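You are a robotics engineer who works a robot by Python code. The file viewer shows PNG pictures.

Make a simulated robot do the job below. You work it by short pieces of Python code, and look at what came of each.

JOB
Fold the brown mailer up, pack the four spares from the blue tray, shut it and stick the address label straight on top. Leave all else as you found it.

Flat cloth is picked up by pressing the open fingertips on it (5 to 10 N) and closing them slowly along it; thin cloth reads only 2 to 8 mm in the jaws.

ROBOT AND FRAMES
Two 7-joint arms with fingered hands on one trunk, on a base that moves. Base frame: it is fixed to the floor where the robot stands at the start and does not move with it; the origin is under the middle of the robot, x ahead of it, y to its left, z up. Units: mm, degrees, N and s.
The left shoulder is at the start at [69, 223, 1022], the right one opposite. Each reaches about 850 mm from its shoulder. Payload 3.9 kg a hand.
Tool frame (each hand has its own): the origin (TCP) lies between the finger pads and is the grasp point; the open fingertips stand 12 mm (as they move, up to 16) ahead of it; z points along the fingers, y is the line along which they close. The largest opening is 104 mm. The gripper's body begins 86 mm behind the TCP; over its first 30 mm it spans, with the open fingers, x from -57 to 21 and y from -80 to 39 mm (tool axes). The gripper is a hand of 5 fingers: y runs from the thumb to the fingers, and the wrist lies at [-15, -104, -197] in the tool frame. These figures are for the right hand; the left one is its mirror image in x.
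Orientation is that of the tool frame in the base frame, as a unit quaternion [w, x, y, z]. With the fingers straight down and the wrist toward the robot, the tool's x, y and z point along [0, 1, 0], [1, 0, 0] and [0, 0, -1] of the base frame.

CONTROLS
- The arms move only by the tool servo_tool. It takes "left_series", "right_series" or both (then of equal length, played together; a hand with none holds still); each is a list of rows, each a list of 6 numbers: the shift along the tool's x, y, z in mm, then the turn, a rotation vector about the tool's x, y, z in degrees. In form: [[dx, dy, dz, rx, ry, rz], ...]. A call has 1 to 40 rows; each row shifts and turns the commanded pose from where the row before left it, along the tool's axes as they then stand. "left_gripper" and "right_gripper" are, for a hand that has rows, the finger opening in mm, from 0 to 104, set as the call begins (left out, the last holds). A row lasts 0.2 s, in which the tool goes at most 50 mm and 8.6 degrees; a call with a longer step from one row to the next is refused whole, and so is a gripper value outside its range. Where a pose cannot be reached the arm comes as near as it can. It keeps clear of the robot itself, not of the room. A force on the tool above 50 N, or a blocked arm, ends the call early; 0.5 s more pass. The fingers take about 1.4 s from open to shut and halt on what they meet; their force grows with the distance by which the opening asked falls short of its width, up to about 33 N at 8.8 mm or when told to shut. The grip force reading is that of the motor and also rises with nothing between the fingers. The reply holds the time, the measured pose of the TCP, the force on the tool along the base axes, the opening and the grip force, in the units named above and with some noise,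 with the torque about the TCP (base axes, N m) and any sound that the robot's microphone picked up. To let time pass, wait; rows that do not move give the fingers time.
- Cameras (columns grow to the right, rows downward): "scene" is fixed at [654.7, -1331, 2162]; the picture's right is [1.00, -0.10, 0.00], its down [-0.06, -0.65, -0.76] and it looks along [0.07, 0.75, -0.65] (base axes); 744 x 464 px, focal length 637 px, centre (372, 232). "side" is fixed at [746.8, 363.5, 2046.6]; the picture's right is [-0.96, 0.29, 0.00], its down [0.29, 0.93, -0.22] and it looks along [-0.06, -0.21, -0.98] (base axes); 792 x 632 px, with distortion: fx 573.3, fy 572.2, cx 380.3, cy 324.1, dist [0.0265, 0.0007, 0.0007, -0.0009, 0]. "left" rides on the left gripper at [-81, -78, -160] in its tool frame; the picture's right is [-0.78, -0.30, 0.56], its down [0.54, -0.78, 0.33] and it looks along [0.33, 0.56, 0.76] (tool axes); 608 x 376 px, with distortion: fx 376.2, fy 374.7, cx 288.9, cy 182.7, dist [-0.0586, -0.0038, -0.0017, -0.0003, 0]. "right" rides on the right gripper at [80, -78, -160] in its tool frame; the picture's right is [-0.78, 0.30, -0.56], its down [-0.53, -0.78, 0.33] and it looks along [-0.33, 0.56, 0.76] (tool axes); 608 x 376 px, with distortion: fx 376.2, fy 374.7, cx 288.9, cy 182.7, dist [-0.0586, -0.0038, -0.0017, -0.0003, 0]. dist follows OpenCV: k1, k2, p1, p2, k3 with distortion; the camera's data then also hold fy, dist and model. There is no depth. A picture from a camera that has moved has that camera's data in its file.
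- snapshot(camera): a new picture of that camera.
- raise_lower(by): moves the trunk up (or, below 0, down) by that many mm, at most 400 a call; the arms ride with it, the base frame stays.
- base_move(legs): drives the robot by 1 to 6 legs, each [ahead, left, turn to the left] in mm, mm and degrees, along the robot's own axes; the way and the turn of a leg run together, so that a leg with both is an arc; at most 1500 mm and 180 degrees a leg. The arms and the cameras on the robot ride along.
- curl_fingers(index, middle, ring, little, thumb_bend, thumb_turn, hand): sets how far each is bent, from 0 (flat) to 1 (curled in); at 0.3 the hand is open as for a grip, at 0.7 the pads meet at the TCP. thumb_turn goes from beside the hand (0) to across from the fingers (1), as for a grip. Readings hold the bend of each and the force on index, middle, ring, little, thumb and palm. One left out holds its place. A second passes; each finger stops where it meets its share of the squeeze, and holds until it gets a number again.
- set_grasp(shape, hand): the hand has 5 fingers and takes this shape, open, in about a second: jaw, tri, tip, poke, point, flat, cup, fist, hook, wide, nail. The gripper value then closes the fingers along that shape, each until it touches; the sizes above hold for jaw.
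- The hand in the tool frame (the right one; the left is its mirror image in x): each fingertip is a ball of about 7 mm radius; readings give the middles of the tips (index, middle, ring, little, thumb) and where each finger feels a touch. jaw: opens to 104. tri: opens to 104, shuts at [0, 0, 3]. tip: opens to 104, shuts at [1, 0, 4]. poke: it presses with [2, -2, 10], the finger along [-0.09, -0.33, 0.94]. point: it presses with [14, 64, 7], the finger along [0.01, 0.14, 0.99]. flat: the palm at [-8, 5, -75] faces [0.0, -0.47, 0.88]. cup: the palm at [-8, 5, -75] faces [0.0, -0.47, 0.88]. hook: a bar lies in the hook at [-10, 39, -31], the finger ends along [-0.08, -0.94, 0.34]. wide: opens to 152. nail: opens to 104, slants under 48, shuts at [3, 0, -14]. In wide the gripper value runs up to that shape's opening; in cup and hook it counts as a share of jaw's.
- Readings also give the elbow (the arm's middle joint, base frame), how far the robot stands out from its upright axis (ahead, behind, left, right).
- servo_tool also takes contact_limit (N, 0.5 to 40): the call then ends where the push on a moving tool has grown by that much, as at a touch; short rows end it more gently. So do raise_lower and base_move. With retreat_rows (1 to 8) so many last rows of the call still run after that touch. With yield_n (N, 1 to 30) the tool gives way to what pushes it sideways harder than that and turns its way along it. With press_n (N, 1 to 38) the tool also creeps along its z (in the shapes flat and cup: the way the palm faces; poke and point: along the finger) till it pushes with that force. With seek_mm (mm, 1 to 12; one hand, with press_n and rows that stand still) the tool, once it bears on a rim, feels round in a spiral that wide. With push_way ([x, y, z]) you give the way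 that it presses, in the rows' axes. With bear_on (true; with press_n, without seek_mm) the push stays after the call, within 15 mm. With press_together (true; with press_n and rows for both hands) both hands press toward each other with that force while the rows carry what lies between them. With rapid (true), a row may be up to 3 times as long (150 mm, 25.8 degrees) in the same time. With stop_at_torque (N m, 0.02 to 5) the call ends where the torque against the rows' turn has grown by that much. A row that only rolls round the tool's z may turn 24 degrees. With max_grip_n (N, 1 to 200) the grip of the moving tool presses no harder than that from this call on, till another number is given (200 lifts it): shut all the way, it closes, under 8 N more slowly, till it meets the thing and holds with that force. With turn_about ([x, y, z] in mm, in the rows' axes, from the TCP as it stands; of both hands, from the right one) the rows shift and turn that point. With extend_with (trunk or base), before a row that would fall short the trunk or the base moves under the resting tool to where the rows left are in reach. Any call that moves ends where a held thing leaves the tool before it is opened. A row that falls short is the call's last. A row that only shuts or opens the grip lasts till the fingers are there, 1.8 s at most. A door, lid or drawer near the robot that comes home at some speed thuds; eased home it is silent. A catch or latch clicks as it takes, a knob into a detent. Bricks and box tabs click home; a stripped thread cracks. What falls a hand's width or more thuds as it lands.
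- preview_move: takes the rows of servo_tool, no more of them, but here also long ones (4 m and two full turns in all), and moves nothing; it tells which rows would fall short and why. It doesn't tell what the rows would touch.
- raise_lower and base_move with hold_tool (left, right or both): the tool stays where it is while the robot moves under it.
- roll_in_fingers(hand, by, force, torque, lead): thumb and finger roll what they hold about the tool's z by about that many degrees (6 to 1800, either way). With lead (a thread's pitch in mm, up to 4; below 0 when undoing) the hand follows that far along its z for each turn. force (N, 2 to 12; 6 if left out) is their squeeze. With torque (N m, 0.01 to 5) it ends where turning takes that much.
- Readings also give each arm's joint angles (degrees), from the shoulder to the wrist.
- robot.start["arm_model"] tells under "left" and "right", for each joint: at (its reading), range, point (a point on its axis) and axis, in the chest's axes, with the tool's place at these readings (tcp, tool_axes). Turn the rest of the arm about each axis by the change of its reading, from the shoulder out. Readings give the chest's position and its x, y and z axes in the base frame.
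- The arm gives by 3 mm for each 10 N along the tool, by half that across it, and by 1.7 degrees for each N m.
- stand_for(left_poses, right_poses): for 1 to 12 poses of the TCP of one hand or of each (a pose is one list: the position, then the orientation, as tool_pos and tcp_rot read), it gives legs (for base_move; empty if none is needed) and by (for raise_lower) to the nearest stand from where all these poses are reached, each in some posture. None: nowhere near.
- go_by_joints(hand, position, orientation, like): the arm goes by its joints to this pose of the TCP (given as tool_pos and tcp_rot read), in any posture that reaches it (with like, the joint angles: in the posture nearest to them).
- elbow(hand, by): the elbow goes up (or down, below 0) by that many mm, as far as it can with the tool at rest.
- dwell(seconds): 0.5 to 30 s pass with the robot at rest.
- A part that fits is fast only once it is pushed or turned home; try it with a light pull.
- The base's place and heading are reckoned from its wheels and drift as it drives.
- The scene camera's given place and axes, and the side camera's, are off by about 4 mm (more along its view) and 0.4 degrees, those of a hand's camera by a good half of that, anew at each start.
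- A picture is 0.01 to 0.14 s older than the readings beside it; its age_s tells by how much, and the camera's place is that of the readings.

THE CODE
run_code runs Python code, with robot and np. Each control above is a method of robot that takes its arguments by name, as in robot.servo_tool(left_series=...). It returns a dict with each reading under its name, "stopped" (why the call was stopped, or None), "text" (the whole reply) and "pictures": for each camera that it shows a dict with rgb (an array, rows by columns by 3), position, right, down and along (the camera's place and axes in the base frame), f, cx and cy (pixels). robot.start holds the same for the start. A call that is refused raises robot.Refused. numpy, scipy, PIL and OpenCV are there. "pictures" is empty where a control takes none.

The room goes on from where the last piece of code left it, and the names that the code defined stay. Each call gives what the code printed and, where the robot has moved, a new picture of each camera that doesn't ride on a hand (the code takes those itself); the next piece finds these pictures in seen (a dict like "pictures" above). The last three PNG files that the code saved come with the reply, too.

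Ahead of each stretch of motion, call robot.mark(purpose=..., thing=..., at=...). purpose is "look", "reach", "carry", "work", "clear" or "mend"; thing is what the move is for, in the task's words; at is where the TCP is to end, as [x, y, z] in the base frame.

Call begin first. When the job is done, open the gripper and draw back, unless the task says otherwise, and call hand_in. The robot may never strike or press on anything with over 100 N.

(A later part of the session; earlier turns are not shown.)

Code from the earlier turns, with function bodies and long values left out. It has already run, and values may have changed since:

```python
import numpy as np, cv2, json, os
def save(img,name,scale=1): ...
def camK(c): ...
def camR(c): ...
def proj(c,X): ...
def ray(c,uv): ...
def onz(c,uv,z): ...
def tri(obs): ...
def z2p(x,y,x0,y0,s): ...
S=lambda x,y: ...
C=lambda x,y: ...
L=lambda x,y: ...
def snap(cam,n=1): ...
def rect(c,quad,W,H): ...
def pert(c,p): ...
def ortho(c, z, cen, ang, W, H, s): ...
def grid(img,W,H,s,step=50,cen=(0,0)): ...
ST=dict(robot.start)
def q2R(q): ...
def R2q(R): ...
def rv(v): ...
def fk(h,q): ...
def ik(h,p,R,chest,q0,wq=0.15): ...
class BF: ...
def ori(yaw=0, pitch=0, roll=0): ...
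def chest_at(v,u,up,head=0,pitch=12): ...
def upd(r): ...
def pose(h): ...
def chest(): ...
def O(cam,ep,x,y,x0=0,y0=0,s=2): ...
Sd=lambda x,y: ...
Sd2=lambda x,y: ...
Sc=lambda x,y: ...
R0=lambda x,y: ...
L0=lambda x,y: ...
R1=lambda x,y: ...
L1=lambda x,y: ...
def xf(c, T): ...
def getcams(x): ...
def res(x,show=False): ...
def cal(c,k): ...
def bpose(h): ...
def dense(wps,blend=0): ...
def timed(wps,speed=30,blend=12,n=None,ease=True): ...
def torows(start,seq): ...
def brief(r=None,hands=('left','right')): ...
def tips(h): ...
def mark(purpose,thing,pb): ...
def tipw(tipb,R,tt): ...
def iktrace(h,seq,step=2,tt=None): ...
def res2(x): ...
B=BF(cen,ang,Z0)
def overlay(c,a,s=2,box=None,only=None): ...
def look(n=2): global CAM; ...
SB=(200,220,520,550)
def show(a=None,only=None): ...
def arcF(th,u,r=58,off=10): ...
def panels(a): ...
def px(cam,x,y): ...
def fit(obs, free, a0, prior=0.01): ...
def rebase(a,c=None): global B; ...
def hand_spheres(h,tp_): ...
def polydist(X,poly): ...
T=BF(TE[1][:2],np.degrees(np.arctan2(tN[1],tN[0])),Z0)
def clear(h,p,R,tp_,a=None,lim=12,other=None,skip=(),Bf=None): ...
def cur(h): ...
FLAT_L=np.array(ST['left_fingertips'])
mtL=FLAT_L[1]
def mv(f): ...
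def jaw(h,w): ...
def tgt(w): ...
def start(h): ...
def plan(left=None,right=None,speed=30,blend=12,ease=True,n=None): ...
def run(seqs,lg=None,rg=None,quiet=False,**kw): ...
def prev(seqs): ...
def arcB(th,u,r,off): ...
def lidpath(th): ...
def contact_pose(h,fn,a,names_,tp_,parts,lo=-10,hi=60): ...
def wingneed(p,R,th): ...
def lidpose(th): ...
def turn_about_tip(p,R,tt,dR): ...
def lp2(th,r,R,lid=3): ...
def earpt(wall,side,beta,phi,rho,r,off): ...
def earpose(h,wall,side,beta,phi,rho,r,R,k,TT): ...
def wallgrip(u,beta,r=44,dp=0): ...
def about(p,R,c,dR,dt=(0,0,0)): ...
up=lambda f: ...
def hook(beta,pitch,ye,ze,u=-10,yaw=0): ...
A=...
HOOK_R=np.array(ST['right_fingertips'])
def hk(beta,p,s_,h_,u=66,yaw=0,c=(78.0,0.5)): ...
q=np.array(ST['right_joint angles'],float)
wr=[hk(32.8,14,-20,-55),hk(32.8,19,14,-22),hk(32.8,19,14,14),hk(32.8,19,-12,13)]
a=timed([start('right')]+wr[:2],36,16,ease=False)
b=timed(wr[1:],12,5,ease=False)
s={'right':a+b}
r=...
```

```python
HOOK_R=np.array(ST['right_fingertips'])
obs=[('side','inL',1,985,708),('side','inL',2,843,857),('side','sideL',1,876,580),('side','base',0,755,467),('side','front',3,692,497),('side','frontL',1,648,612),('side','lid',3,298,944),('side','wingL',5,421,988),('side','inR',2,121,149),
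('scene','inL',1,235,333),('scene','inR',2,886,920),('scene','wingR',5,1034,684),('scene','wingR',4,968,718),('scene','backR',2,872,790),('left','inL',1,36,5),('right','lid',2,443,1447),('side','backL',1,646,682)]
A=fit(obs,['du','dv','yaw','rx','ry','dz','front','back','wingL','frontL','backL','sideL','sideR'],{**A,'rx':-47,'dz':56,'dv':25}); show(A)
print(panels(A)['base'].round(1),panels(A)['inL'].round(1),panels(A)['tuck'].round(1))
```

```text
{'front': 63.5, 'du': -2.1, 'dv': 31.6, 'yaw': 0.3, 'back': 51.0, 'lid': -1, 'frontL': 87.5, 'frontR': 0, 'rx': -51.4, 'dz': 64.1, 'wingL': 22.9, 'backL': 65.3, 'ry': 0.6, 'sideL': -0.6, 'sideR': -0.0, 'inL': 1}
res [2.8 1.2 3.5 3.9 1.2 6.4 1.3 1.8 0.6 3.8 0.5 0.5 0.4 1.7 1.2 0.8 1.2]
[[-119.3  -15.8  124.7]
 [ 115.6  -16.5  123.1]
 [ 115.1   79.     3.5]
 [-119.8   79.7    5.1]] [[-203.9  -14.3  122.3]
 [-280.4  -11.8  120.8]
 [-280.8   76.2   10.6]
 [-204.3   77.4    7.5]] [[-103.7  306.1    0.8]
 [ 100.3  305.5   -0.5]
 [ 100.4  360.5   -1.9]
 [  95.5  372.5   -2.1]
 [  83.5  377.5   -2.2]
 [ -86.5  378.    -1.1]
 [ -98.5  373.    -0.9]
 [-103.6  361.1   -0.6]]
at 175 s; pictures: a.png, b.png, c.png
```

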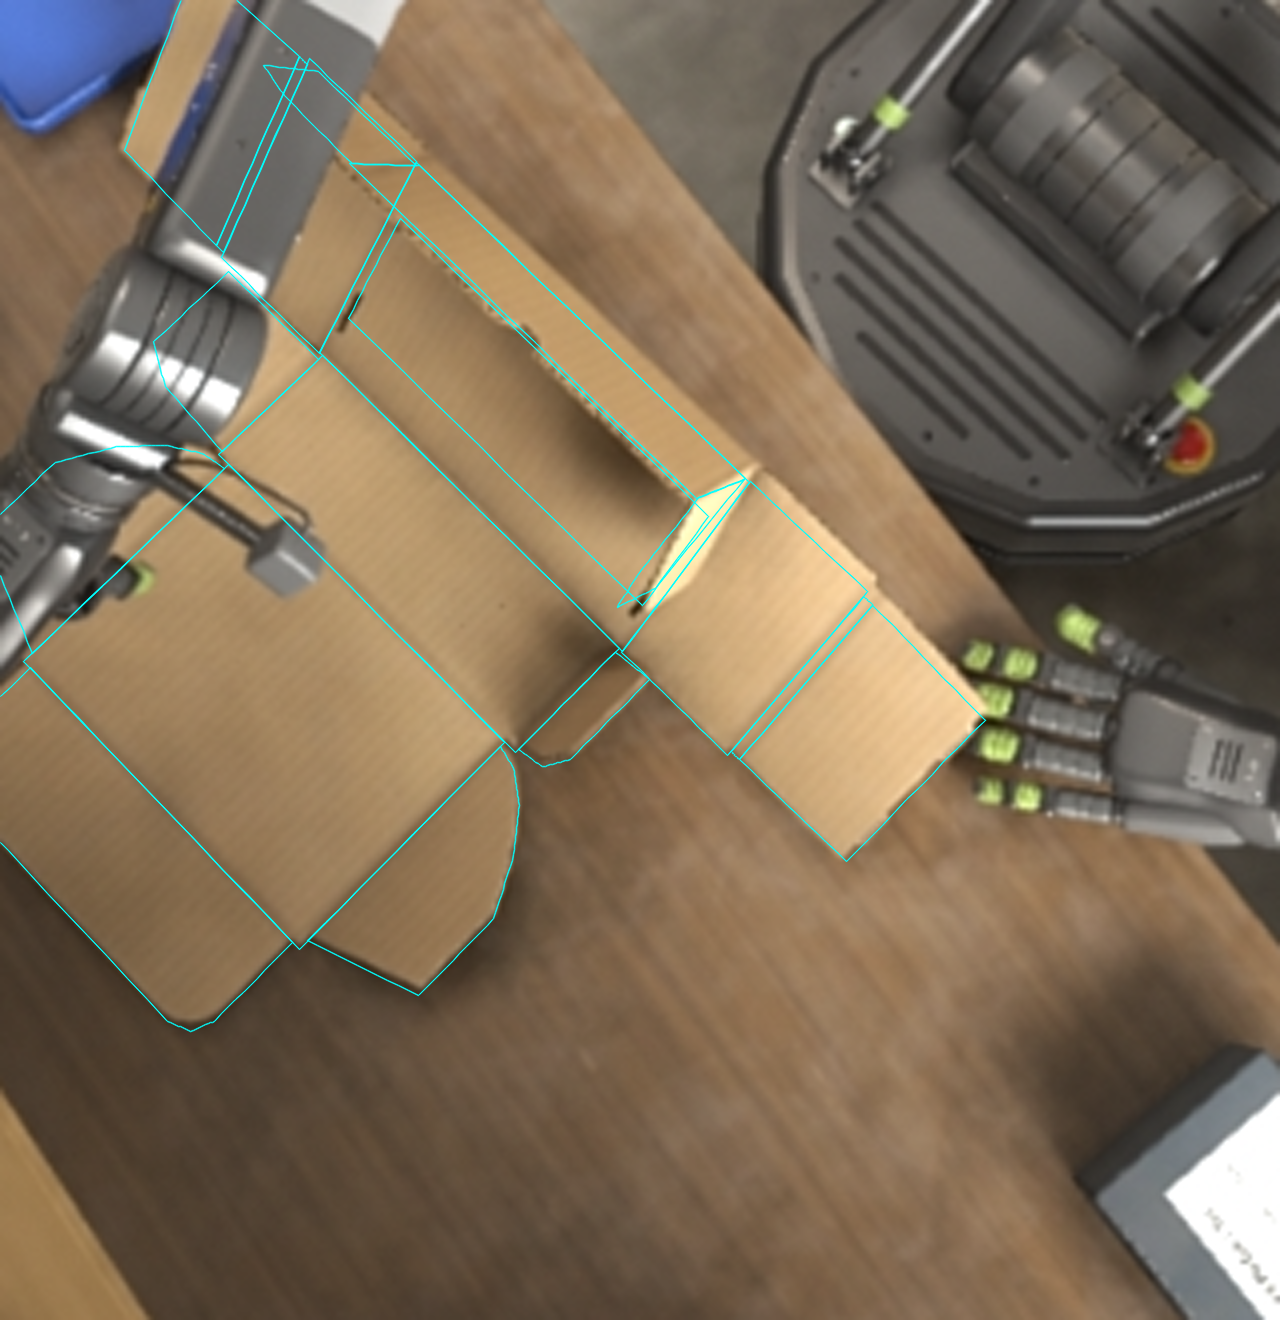

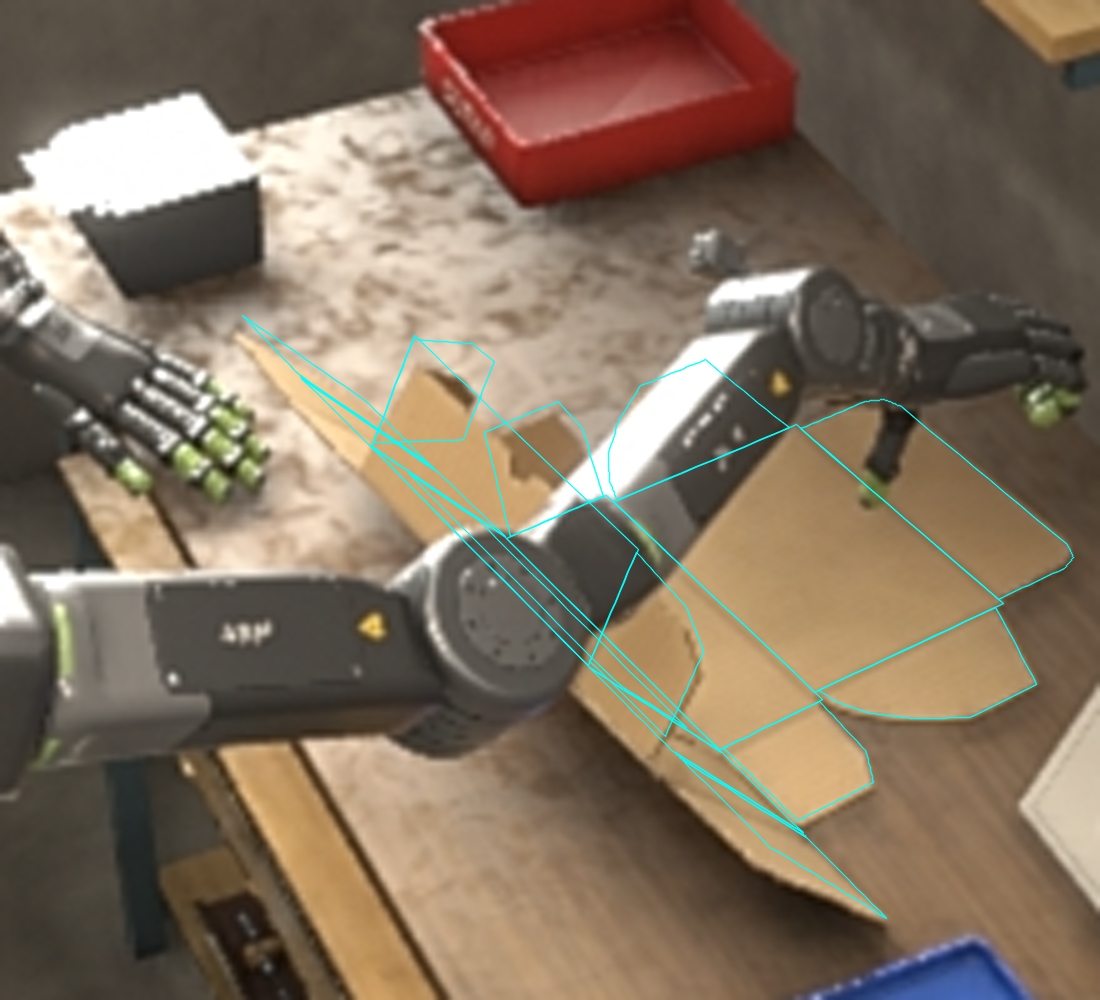

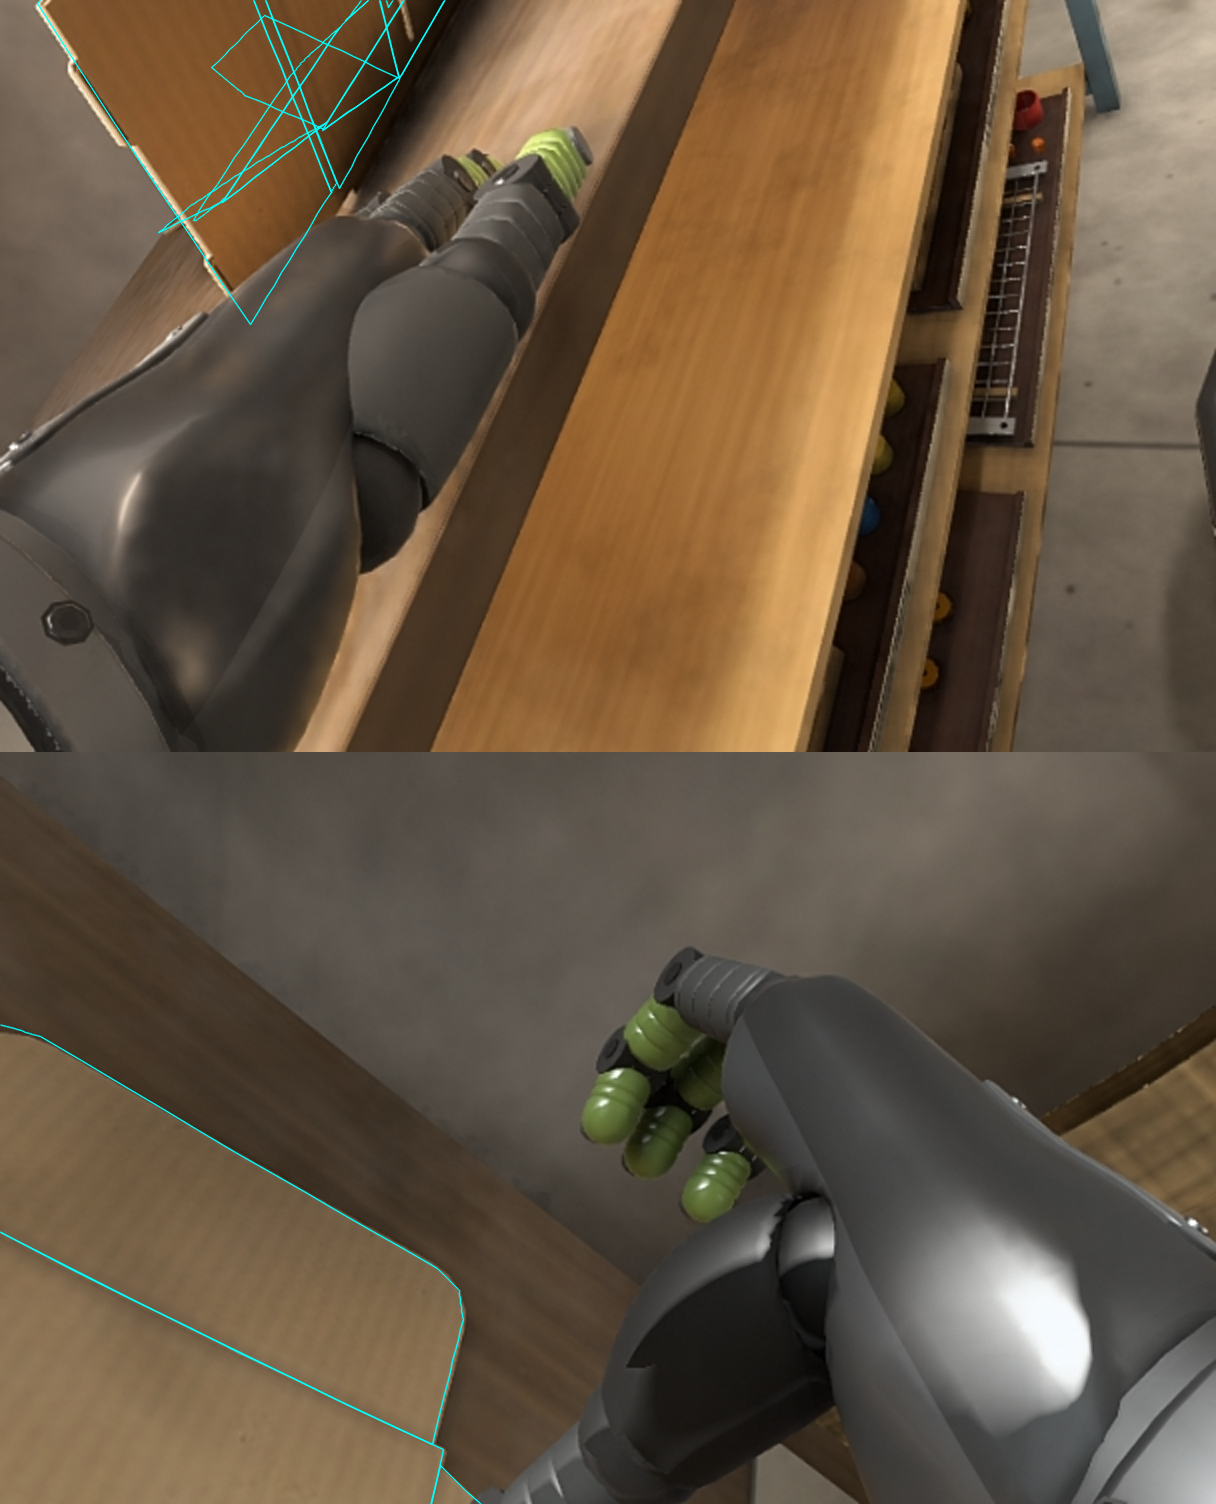

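```python
obs=[o for o in obs if o[0]!='left']+[('scene','front',3,421,370),('scene','sideL',1,300,410)]
A=fit(obs,['du','dv','yaw','rx','dz','front','back','frontL','backL'],{**A,'rx':-47,'dz':58,'dv':27,'ry':0,'front':76,'sideL':0,'inL':0})
hb=panels(A)['base'][2:].mean(0); print(hb)
def tilted(t,tot=48.5,**kw):
    b=np.radians(t); return {**A,'rx':-t,'dv':hb[1]-76.5*np.cos(b)-(48-t)*0.04,'dz':76.5*np.sin(b)+2*t/48,'back':tot,**kw}
TP=[]
for t in (48,40,30,20,11):
    a=tilted(t); e=panels(a)['inL'][1]
    (p,R),off=contact_pose('left',lambda off:tipw([-252,e[1]+16,e[2]+off],ori(-64,14),FLAT_L[0]),a,['inL'],FLAT_L,['index','middle','ring','little','thumb'],lo=-10,hi=50); TP.append((p,R))
    print(t,off,np.round(p+R@mtL),clear('left',p,R,FLAT_L,a,lim=8))
pre=[tipw((-262,-62,45),ori(-62,14),mtL),tipw((-258,-58,128),ori(-63,14),mtL),(TP[0][0]+[0,-4,16],TP[0][1])]
a=timed([start('left')]+pre,32,18,ease=False); b=timed([pre[-1]]+TP,13,6)
for p,R in a: print(np.round(p+R@mtL),clear('left',p,R,FLAT_L,A,lim=20))
RE=hk(38,20,18,14,u=68,c=(77.5,0.5))
sr=timed([start('right'),hk(33,20,22,12,u=68),RE],n=len(a)); sr+=[sr[-1]]*len(b)
for t in(20,14,11,10): print(t,clear('right',*RE,HOOK_R,tilted(t),lim=14))
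s={'left':a+b,'right':sr}; prev(s)
```

```text
{'front': 70.6, 'du': 0.6, 'dv': 29.3, 'yaw': 0.3, 'back': 49.1, 'lid': -1, 'frontL': 89.8, 'frontR': 0, 'rx': -48.5, 'dz': 55.0, 'wingL': 22.9, 'backL': 63.9, 'ry': 0, 'sideL': 0, 'sideR': -0.0, 'inL': 0}
res [ 0.5  0.4  1.5  1.8  1.  10.1  0.9  1.   0.9  0.7  1.6  1.3  1.2  1.2  0.6  1.7  2.8  2.4]
[ 0.3 80.  -2.3]
48 -3.5 [-252.   22.  105.] {'index/inL': 0, 'index_tip/inL': 0}
40 -2.0 [-252.    8.   91.] {'index_tip/inL': 0, 'index/inL': 1}
30 1.0 [-252.   -8.   73.] {'index_tip/inL': 0, 'index/inL': 3}
20 3.5 [-252.  -19.   51.] {'index_tip/inL': 0, 'index/inL': 5, 'middle_tip/inL': 6}
11 6.0 [-252.  -25.   31.] {'index_tip/inL': 0, 'middle_tip/inL': 2, 'ring_tip/inL': 7, 'index/inL': 7}
[-260.  -44.   28.] {}
[-261.  -58.   52.] {}
[-260.  -60.   82.] {}
[-259.  -57.  111.] {'ring_tip/inL': 16}
[-257.  -41.  124.] {'ring_tip/inL': 11, 'middle_tip/inL': 18}
[-255.  -12.  123.] {'middle_tip/inL': 8, 'middle/inL': 17, 'index_tip/inL': 17, 'ring_tip/inL': 18}
[-252.   18.  121.] {'index_tip/inL': 10, 'index/inL': 15}
20 {}
14 {'middle_tip/tuck': 11, 'ring_tip/tuck': 12, 'index_tip/tuck': 12}
11 {'thumb_tip/lid': 5, 'ring_tip/tuck': 13, 'index_tip/tuck': 13, 'thumb_tip/tuck': 13}
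10 {'thumb_tip/lid': 1, 'thumb_tip/tuck': 10}
every row is in reach
at 175 s; pictures: scene, side
```

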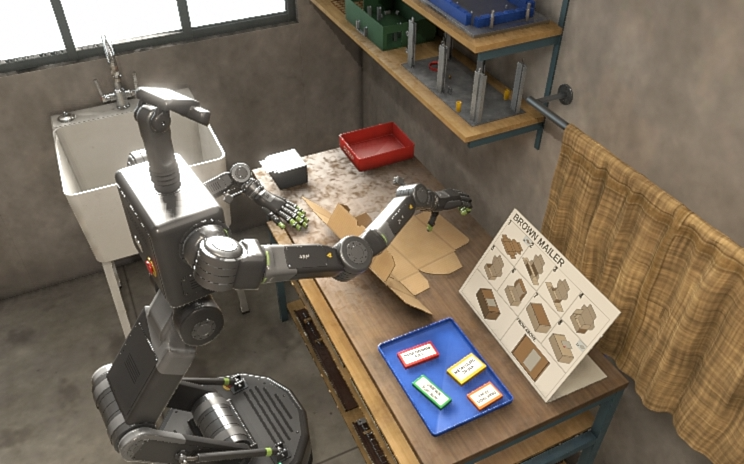

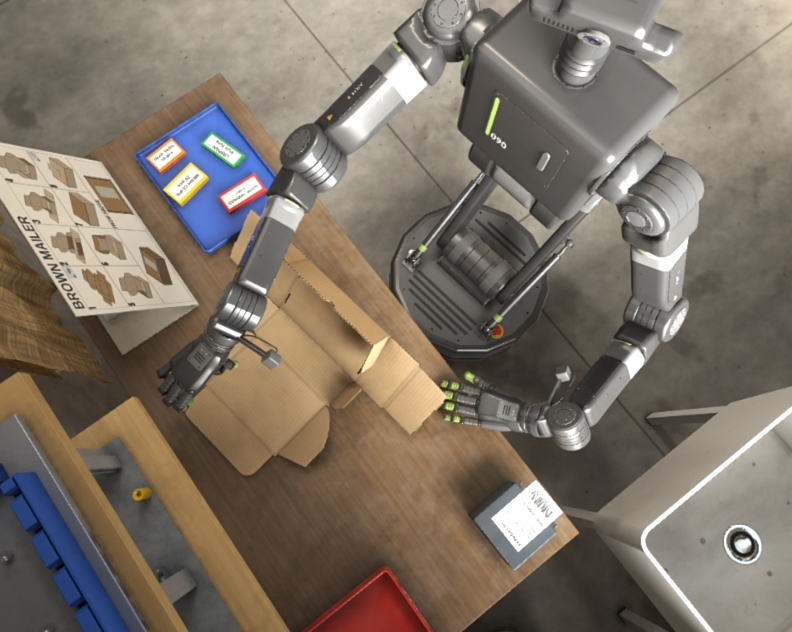

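```python
pre=[tipw((-262,-66,45),ori(-62,14),mtL),tipw((-258,-62,135),ori(-63,14),mtL),(TP[0][0]+[0,-4,20],TP[0][1])]
a=timed([start('left')]+pre,32,18,ease=False); b=timed([pre[-1]]+TP,13,6)
sr=timed([start('right'),hk(33,20,22,12,u=68),RE],n=len(a)); sr+=[sr[-1]]*len(b)
s={'left':a+b,'right':sr}
mark('mend','mailer that rocked back onto its lid',TP[-1][0])
r=run(s)
look(2); A=tilted(10); show(A)
```

```text
left off aim by [ 0.1  1.9 -1.8]
right off aim by [-2.9  0.2  0.1]
  # left joints allow a turn about the tool's z of: [150.0, -100.0]
  # right joints allow a turn about the tool's z of: [40.0, -30.0]
left p [-335.5  -76.6  -15.2] F [0.4 0.  0.7] w 0.0 ff [0.1, 0.0, 0.1, 0.0, 0.1, 0.1] q [ -0.  34.   6. 102.  79. -76. -62.]
right p [ 65.5 313.3 157.3] F [-0.5 -0.7  0.5] w 95.4 ff [0.0, 0.0, 0.0, 0.0, 0.0, 0.1] q [ 73.  10. -56.  43.  26. -45.  36.]
at 180 s; pictures: scene, side, a.png, b.png, c.png
```

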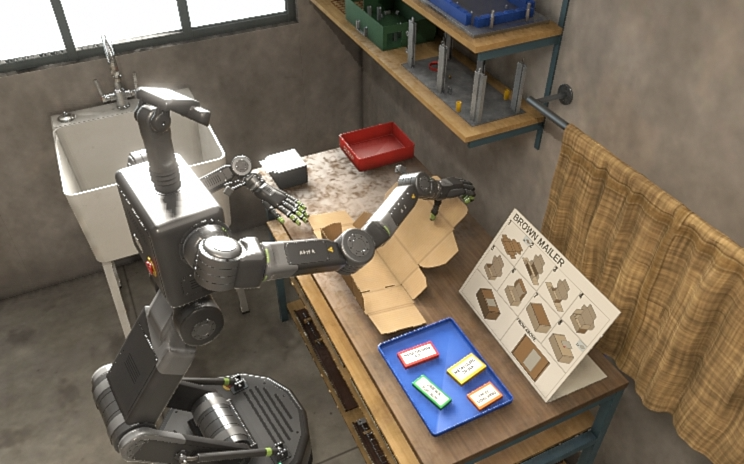

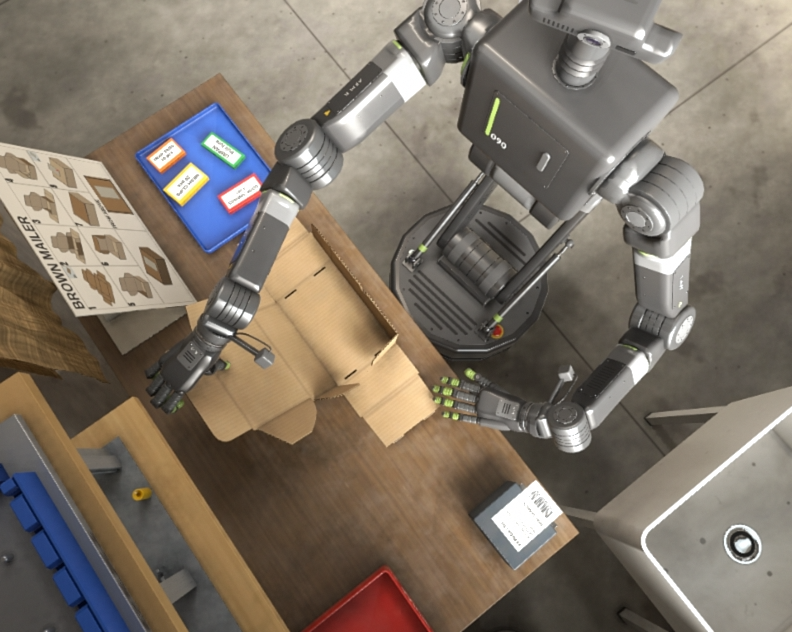

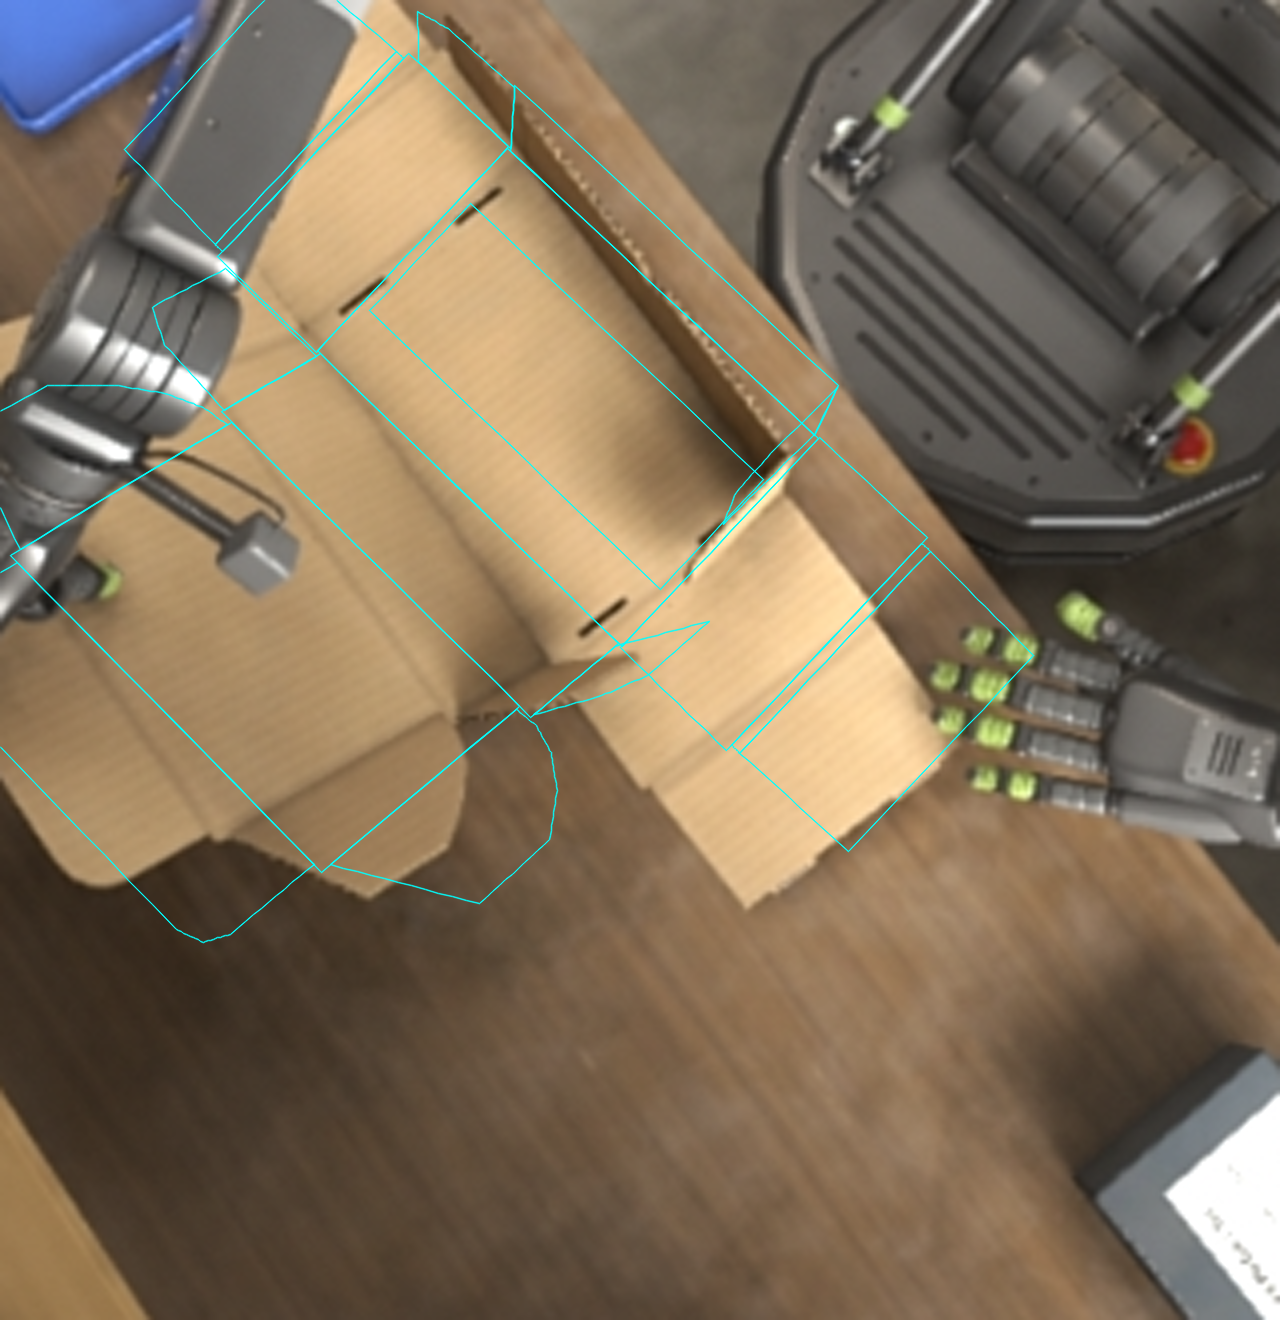

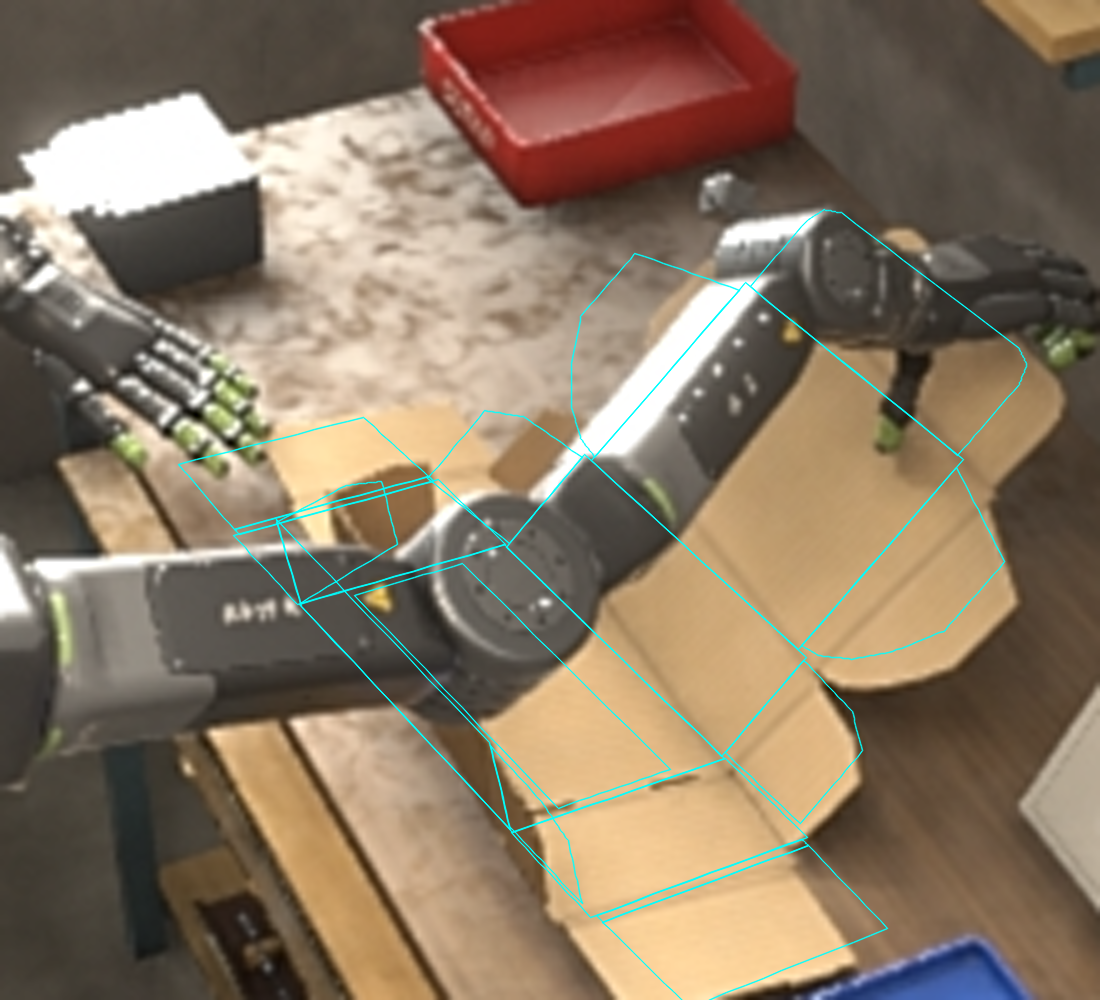

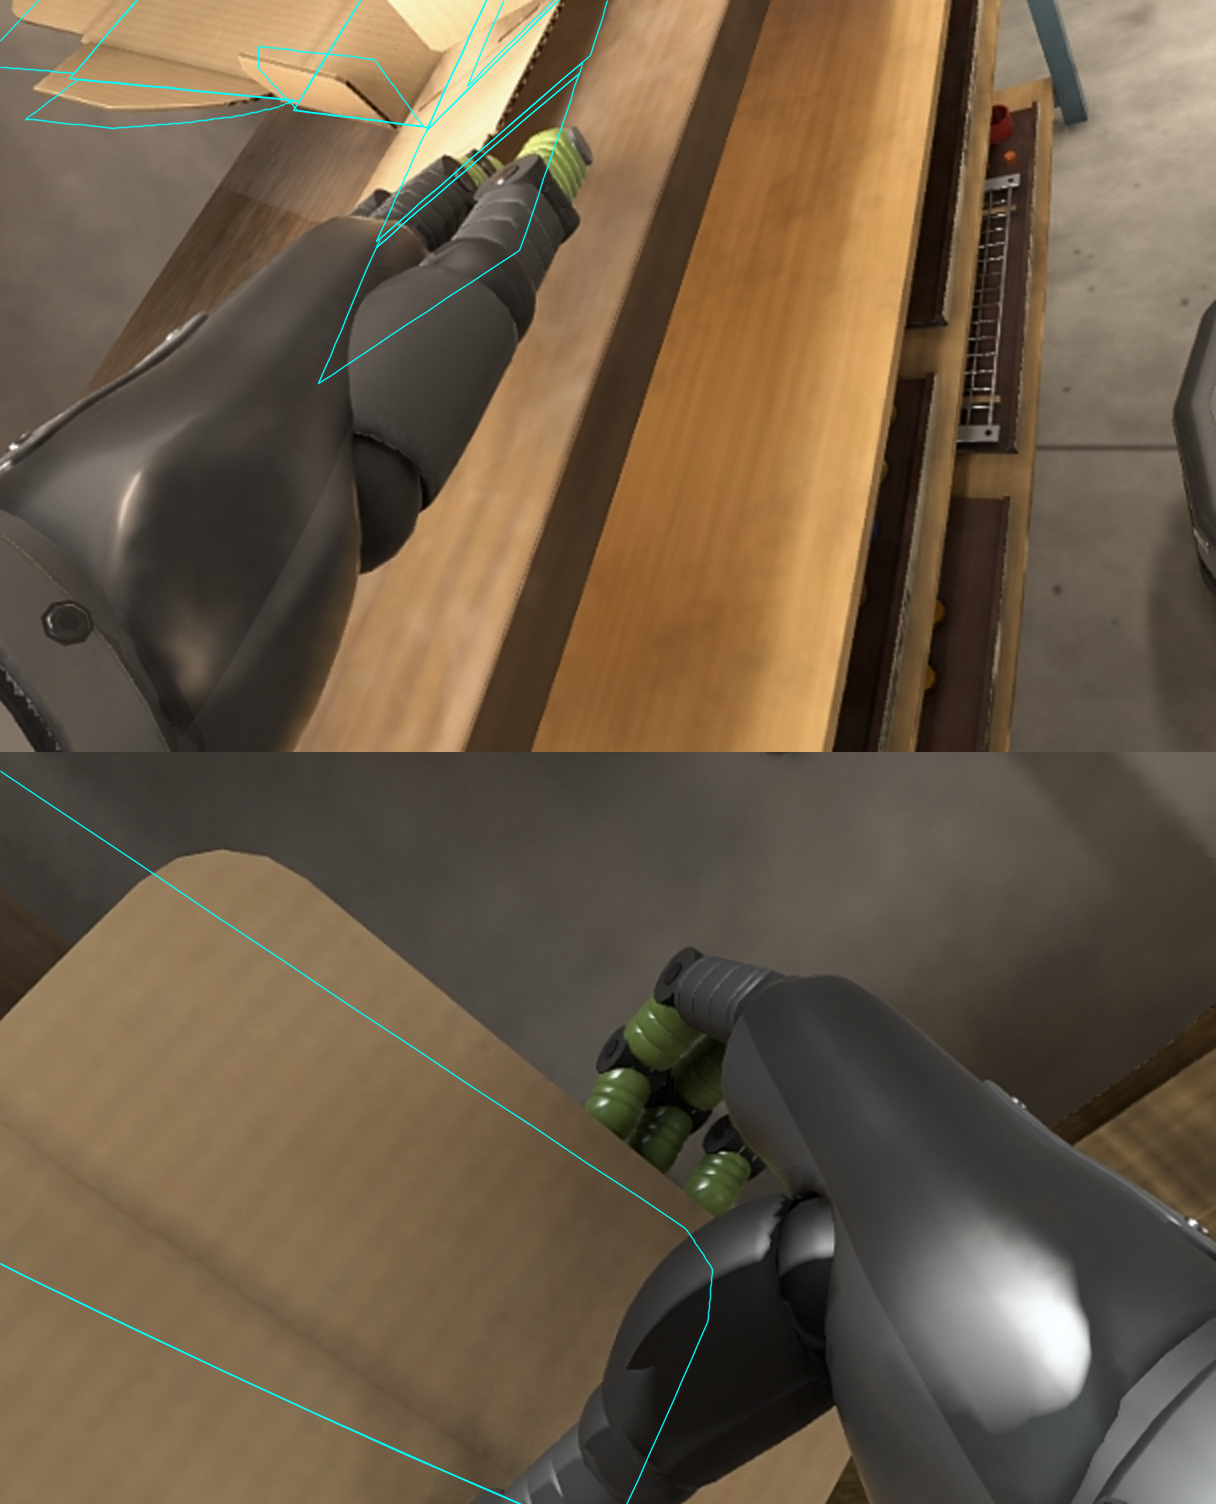

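```python
obs=[('side','inL',1,952,749),('side','inL',2,748,909),('side','sideL',2,643,789),('side','sideL',1,872,612),('side','front',3,788,453),('side','frontL',1,686,578),('side','lid',3,216,839),('side','wingL',5,368,898),('side','wingL',4,446,848),('side','backL',1,637,657),('side','slots',3,603,618),('side','slots',2,362,297),('side','slots',1,478,206),('side','frontR',2,447,16),
('scene','inR',2,856,969),('scene','wingR',5,1017,603),('scene','wingR',4,958,667),('scene','inL',2,452,405),('scene','slots',2,675,780),('left','wingL',5,34,89),('left','lid',3,82,41),('right','tuck',5,270,856),('right','tuck',7,118,898)]
A=fit(obs[:-2],['du','dv','yaw','rx','ry','dz','front','back','wingL','frontL','backL','sideL'],{**A,'yaw':-10,'du':20,'dv':15}); show(A)
print(T.l(B.w(panels(A)['inR'])).round(),T.l(B.w(panels(A)['base'])).round())
```

```text
{'front': 75.5, 'du': 3.6, 'dv': 19.0, 'yaw': -8.9, 'back': 50.7, 'lid': -1, 'frontL': 82.3, 'frontR': 0, 'rx': -9.6, 'dz': 13.2, 'wingL': 22.7, 'backL': 64.7, 'ry': 0.2, 'sideL': -2.2, 'sideR': -0.0, 'inL': 0}
res [2.2 0.5 0.5 0.5 1.2 1.3 0.4 0.6 0.4 1.7 0.6 0.2 0.4 0.5 1.1 0.6 0.9 0.2 0.2 0.5 0.5]
[[847.  70.  25.]
 [923.  74.  24.]
 [923. 213.   0.]
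 [846. 215.   0.]] [[527.  67.  26.]
 [762.  67.  26.]
 [762. 218.   0.]
 [527. 218.   1.]]
at 180 s; pictures: a.png, b.png, c.png
```

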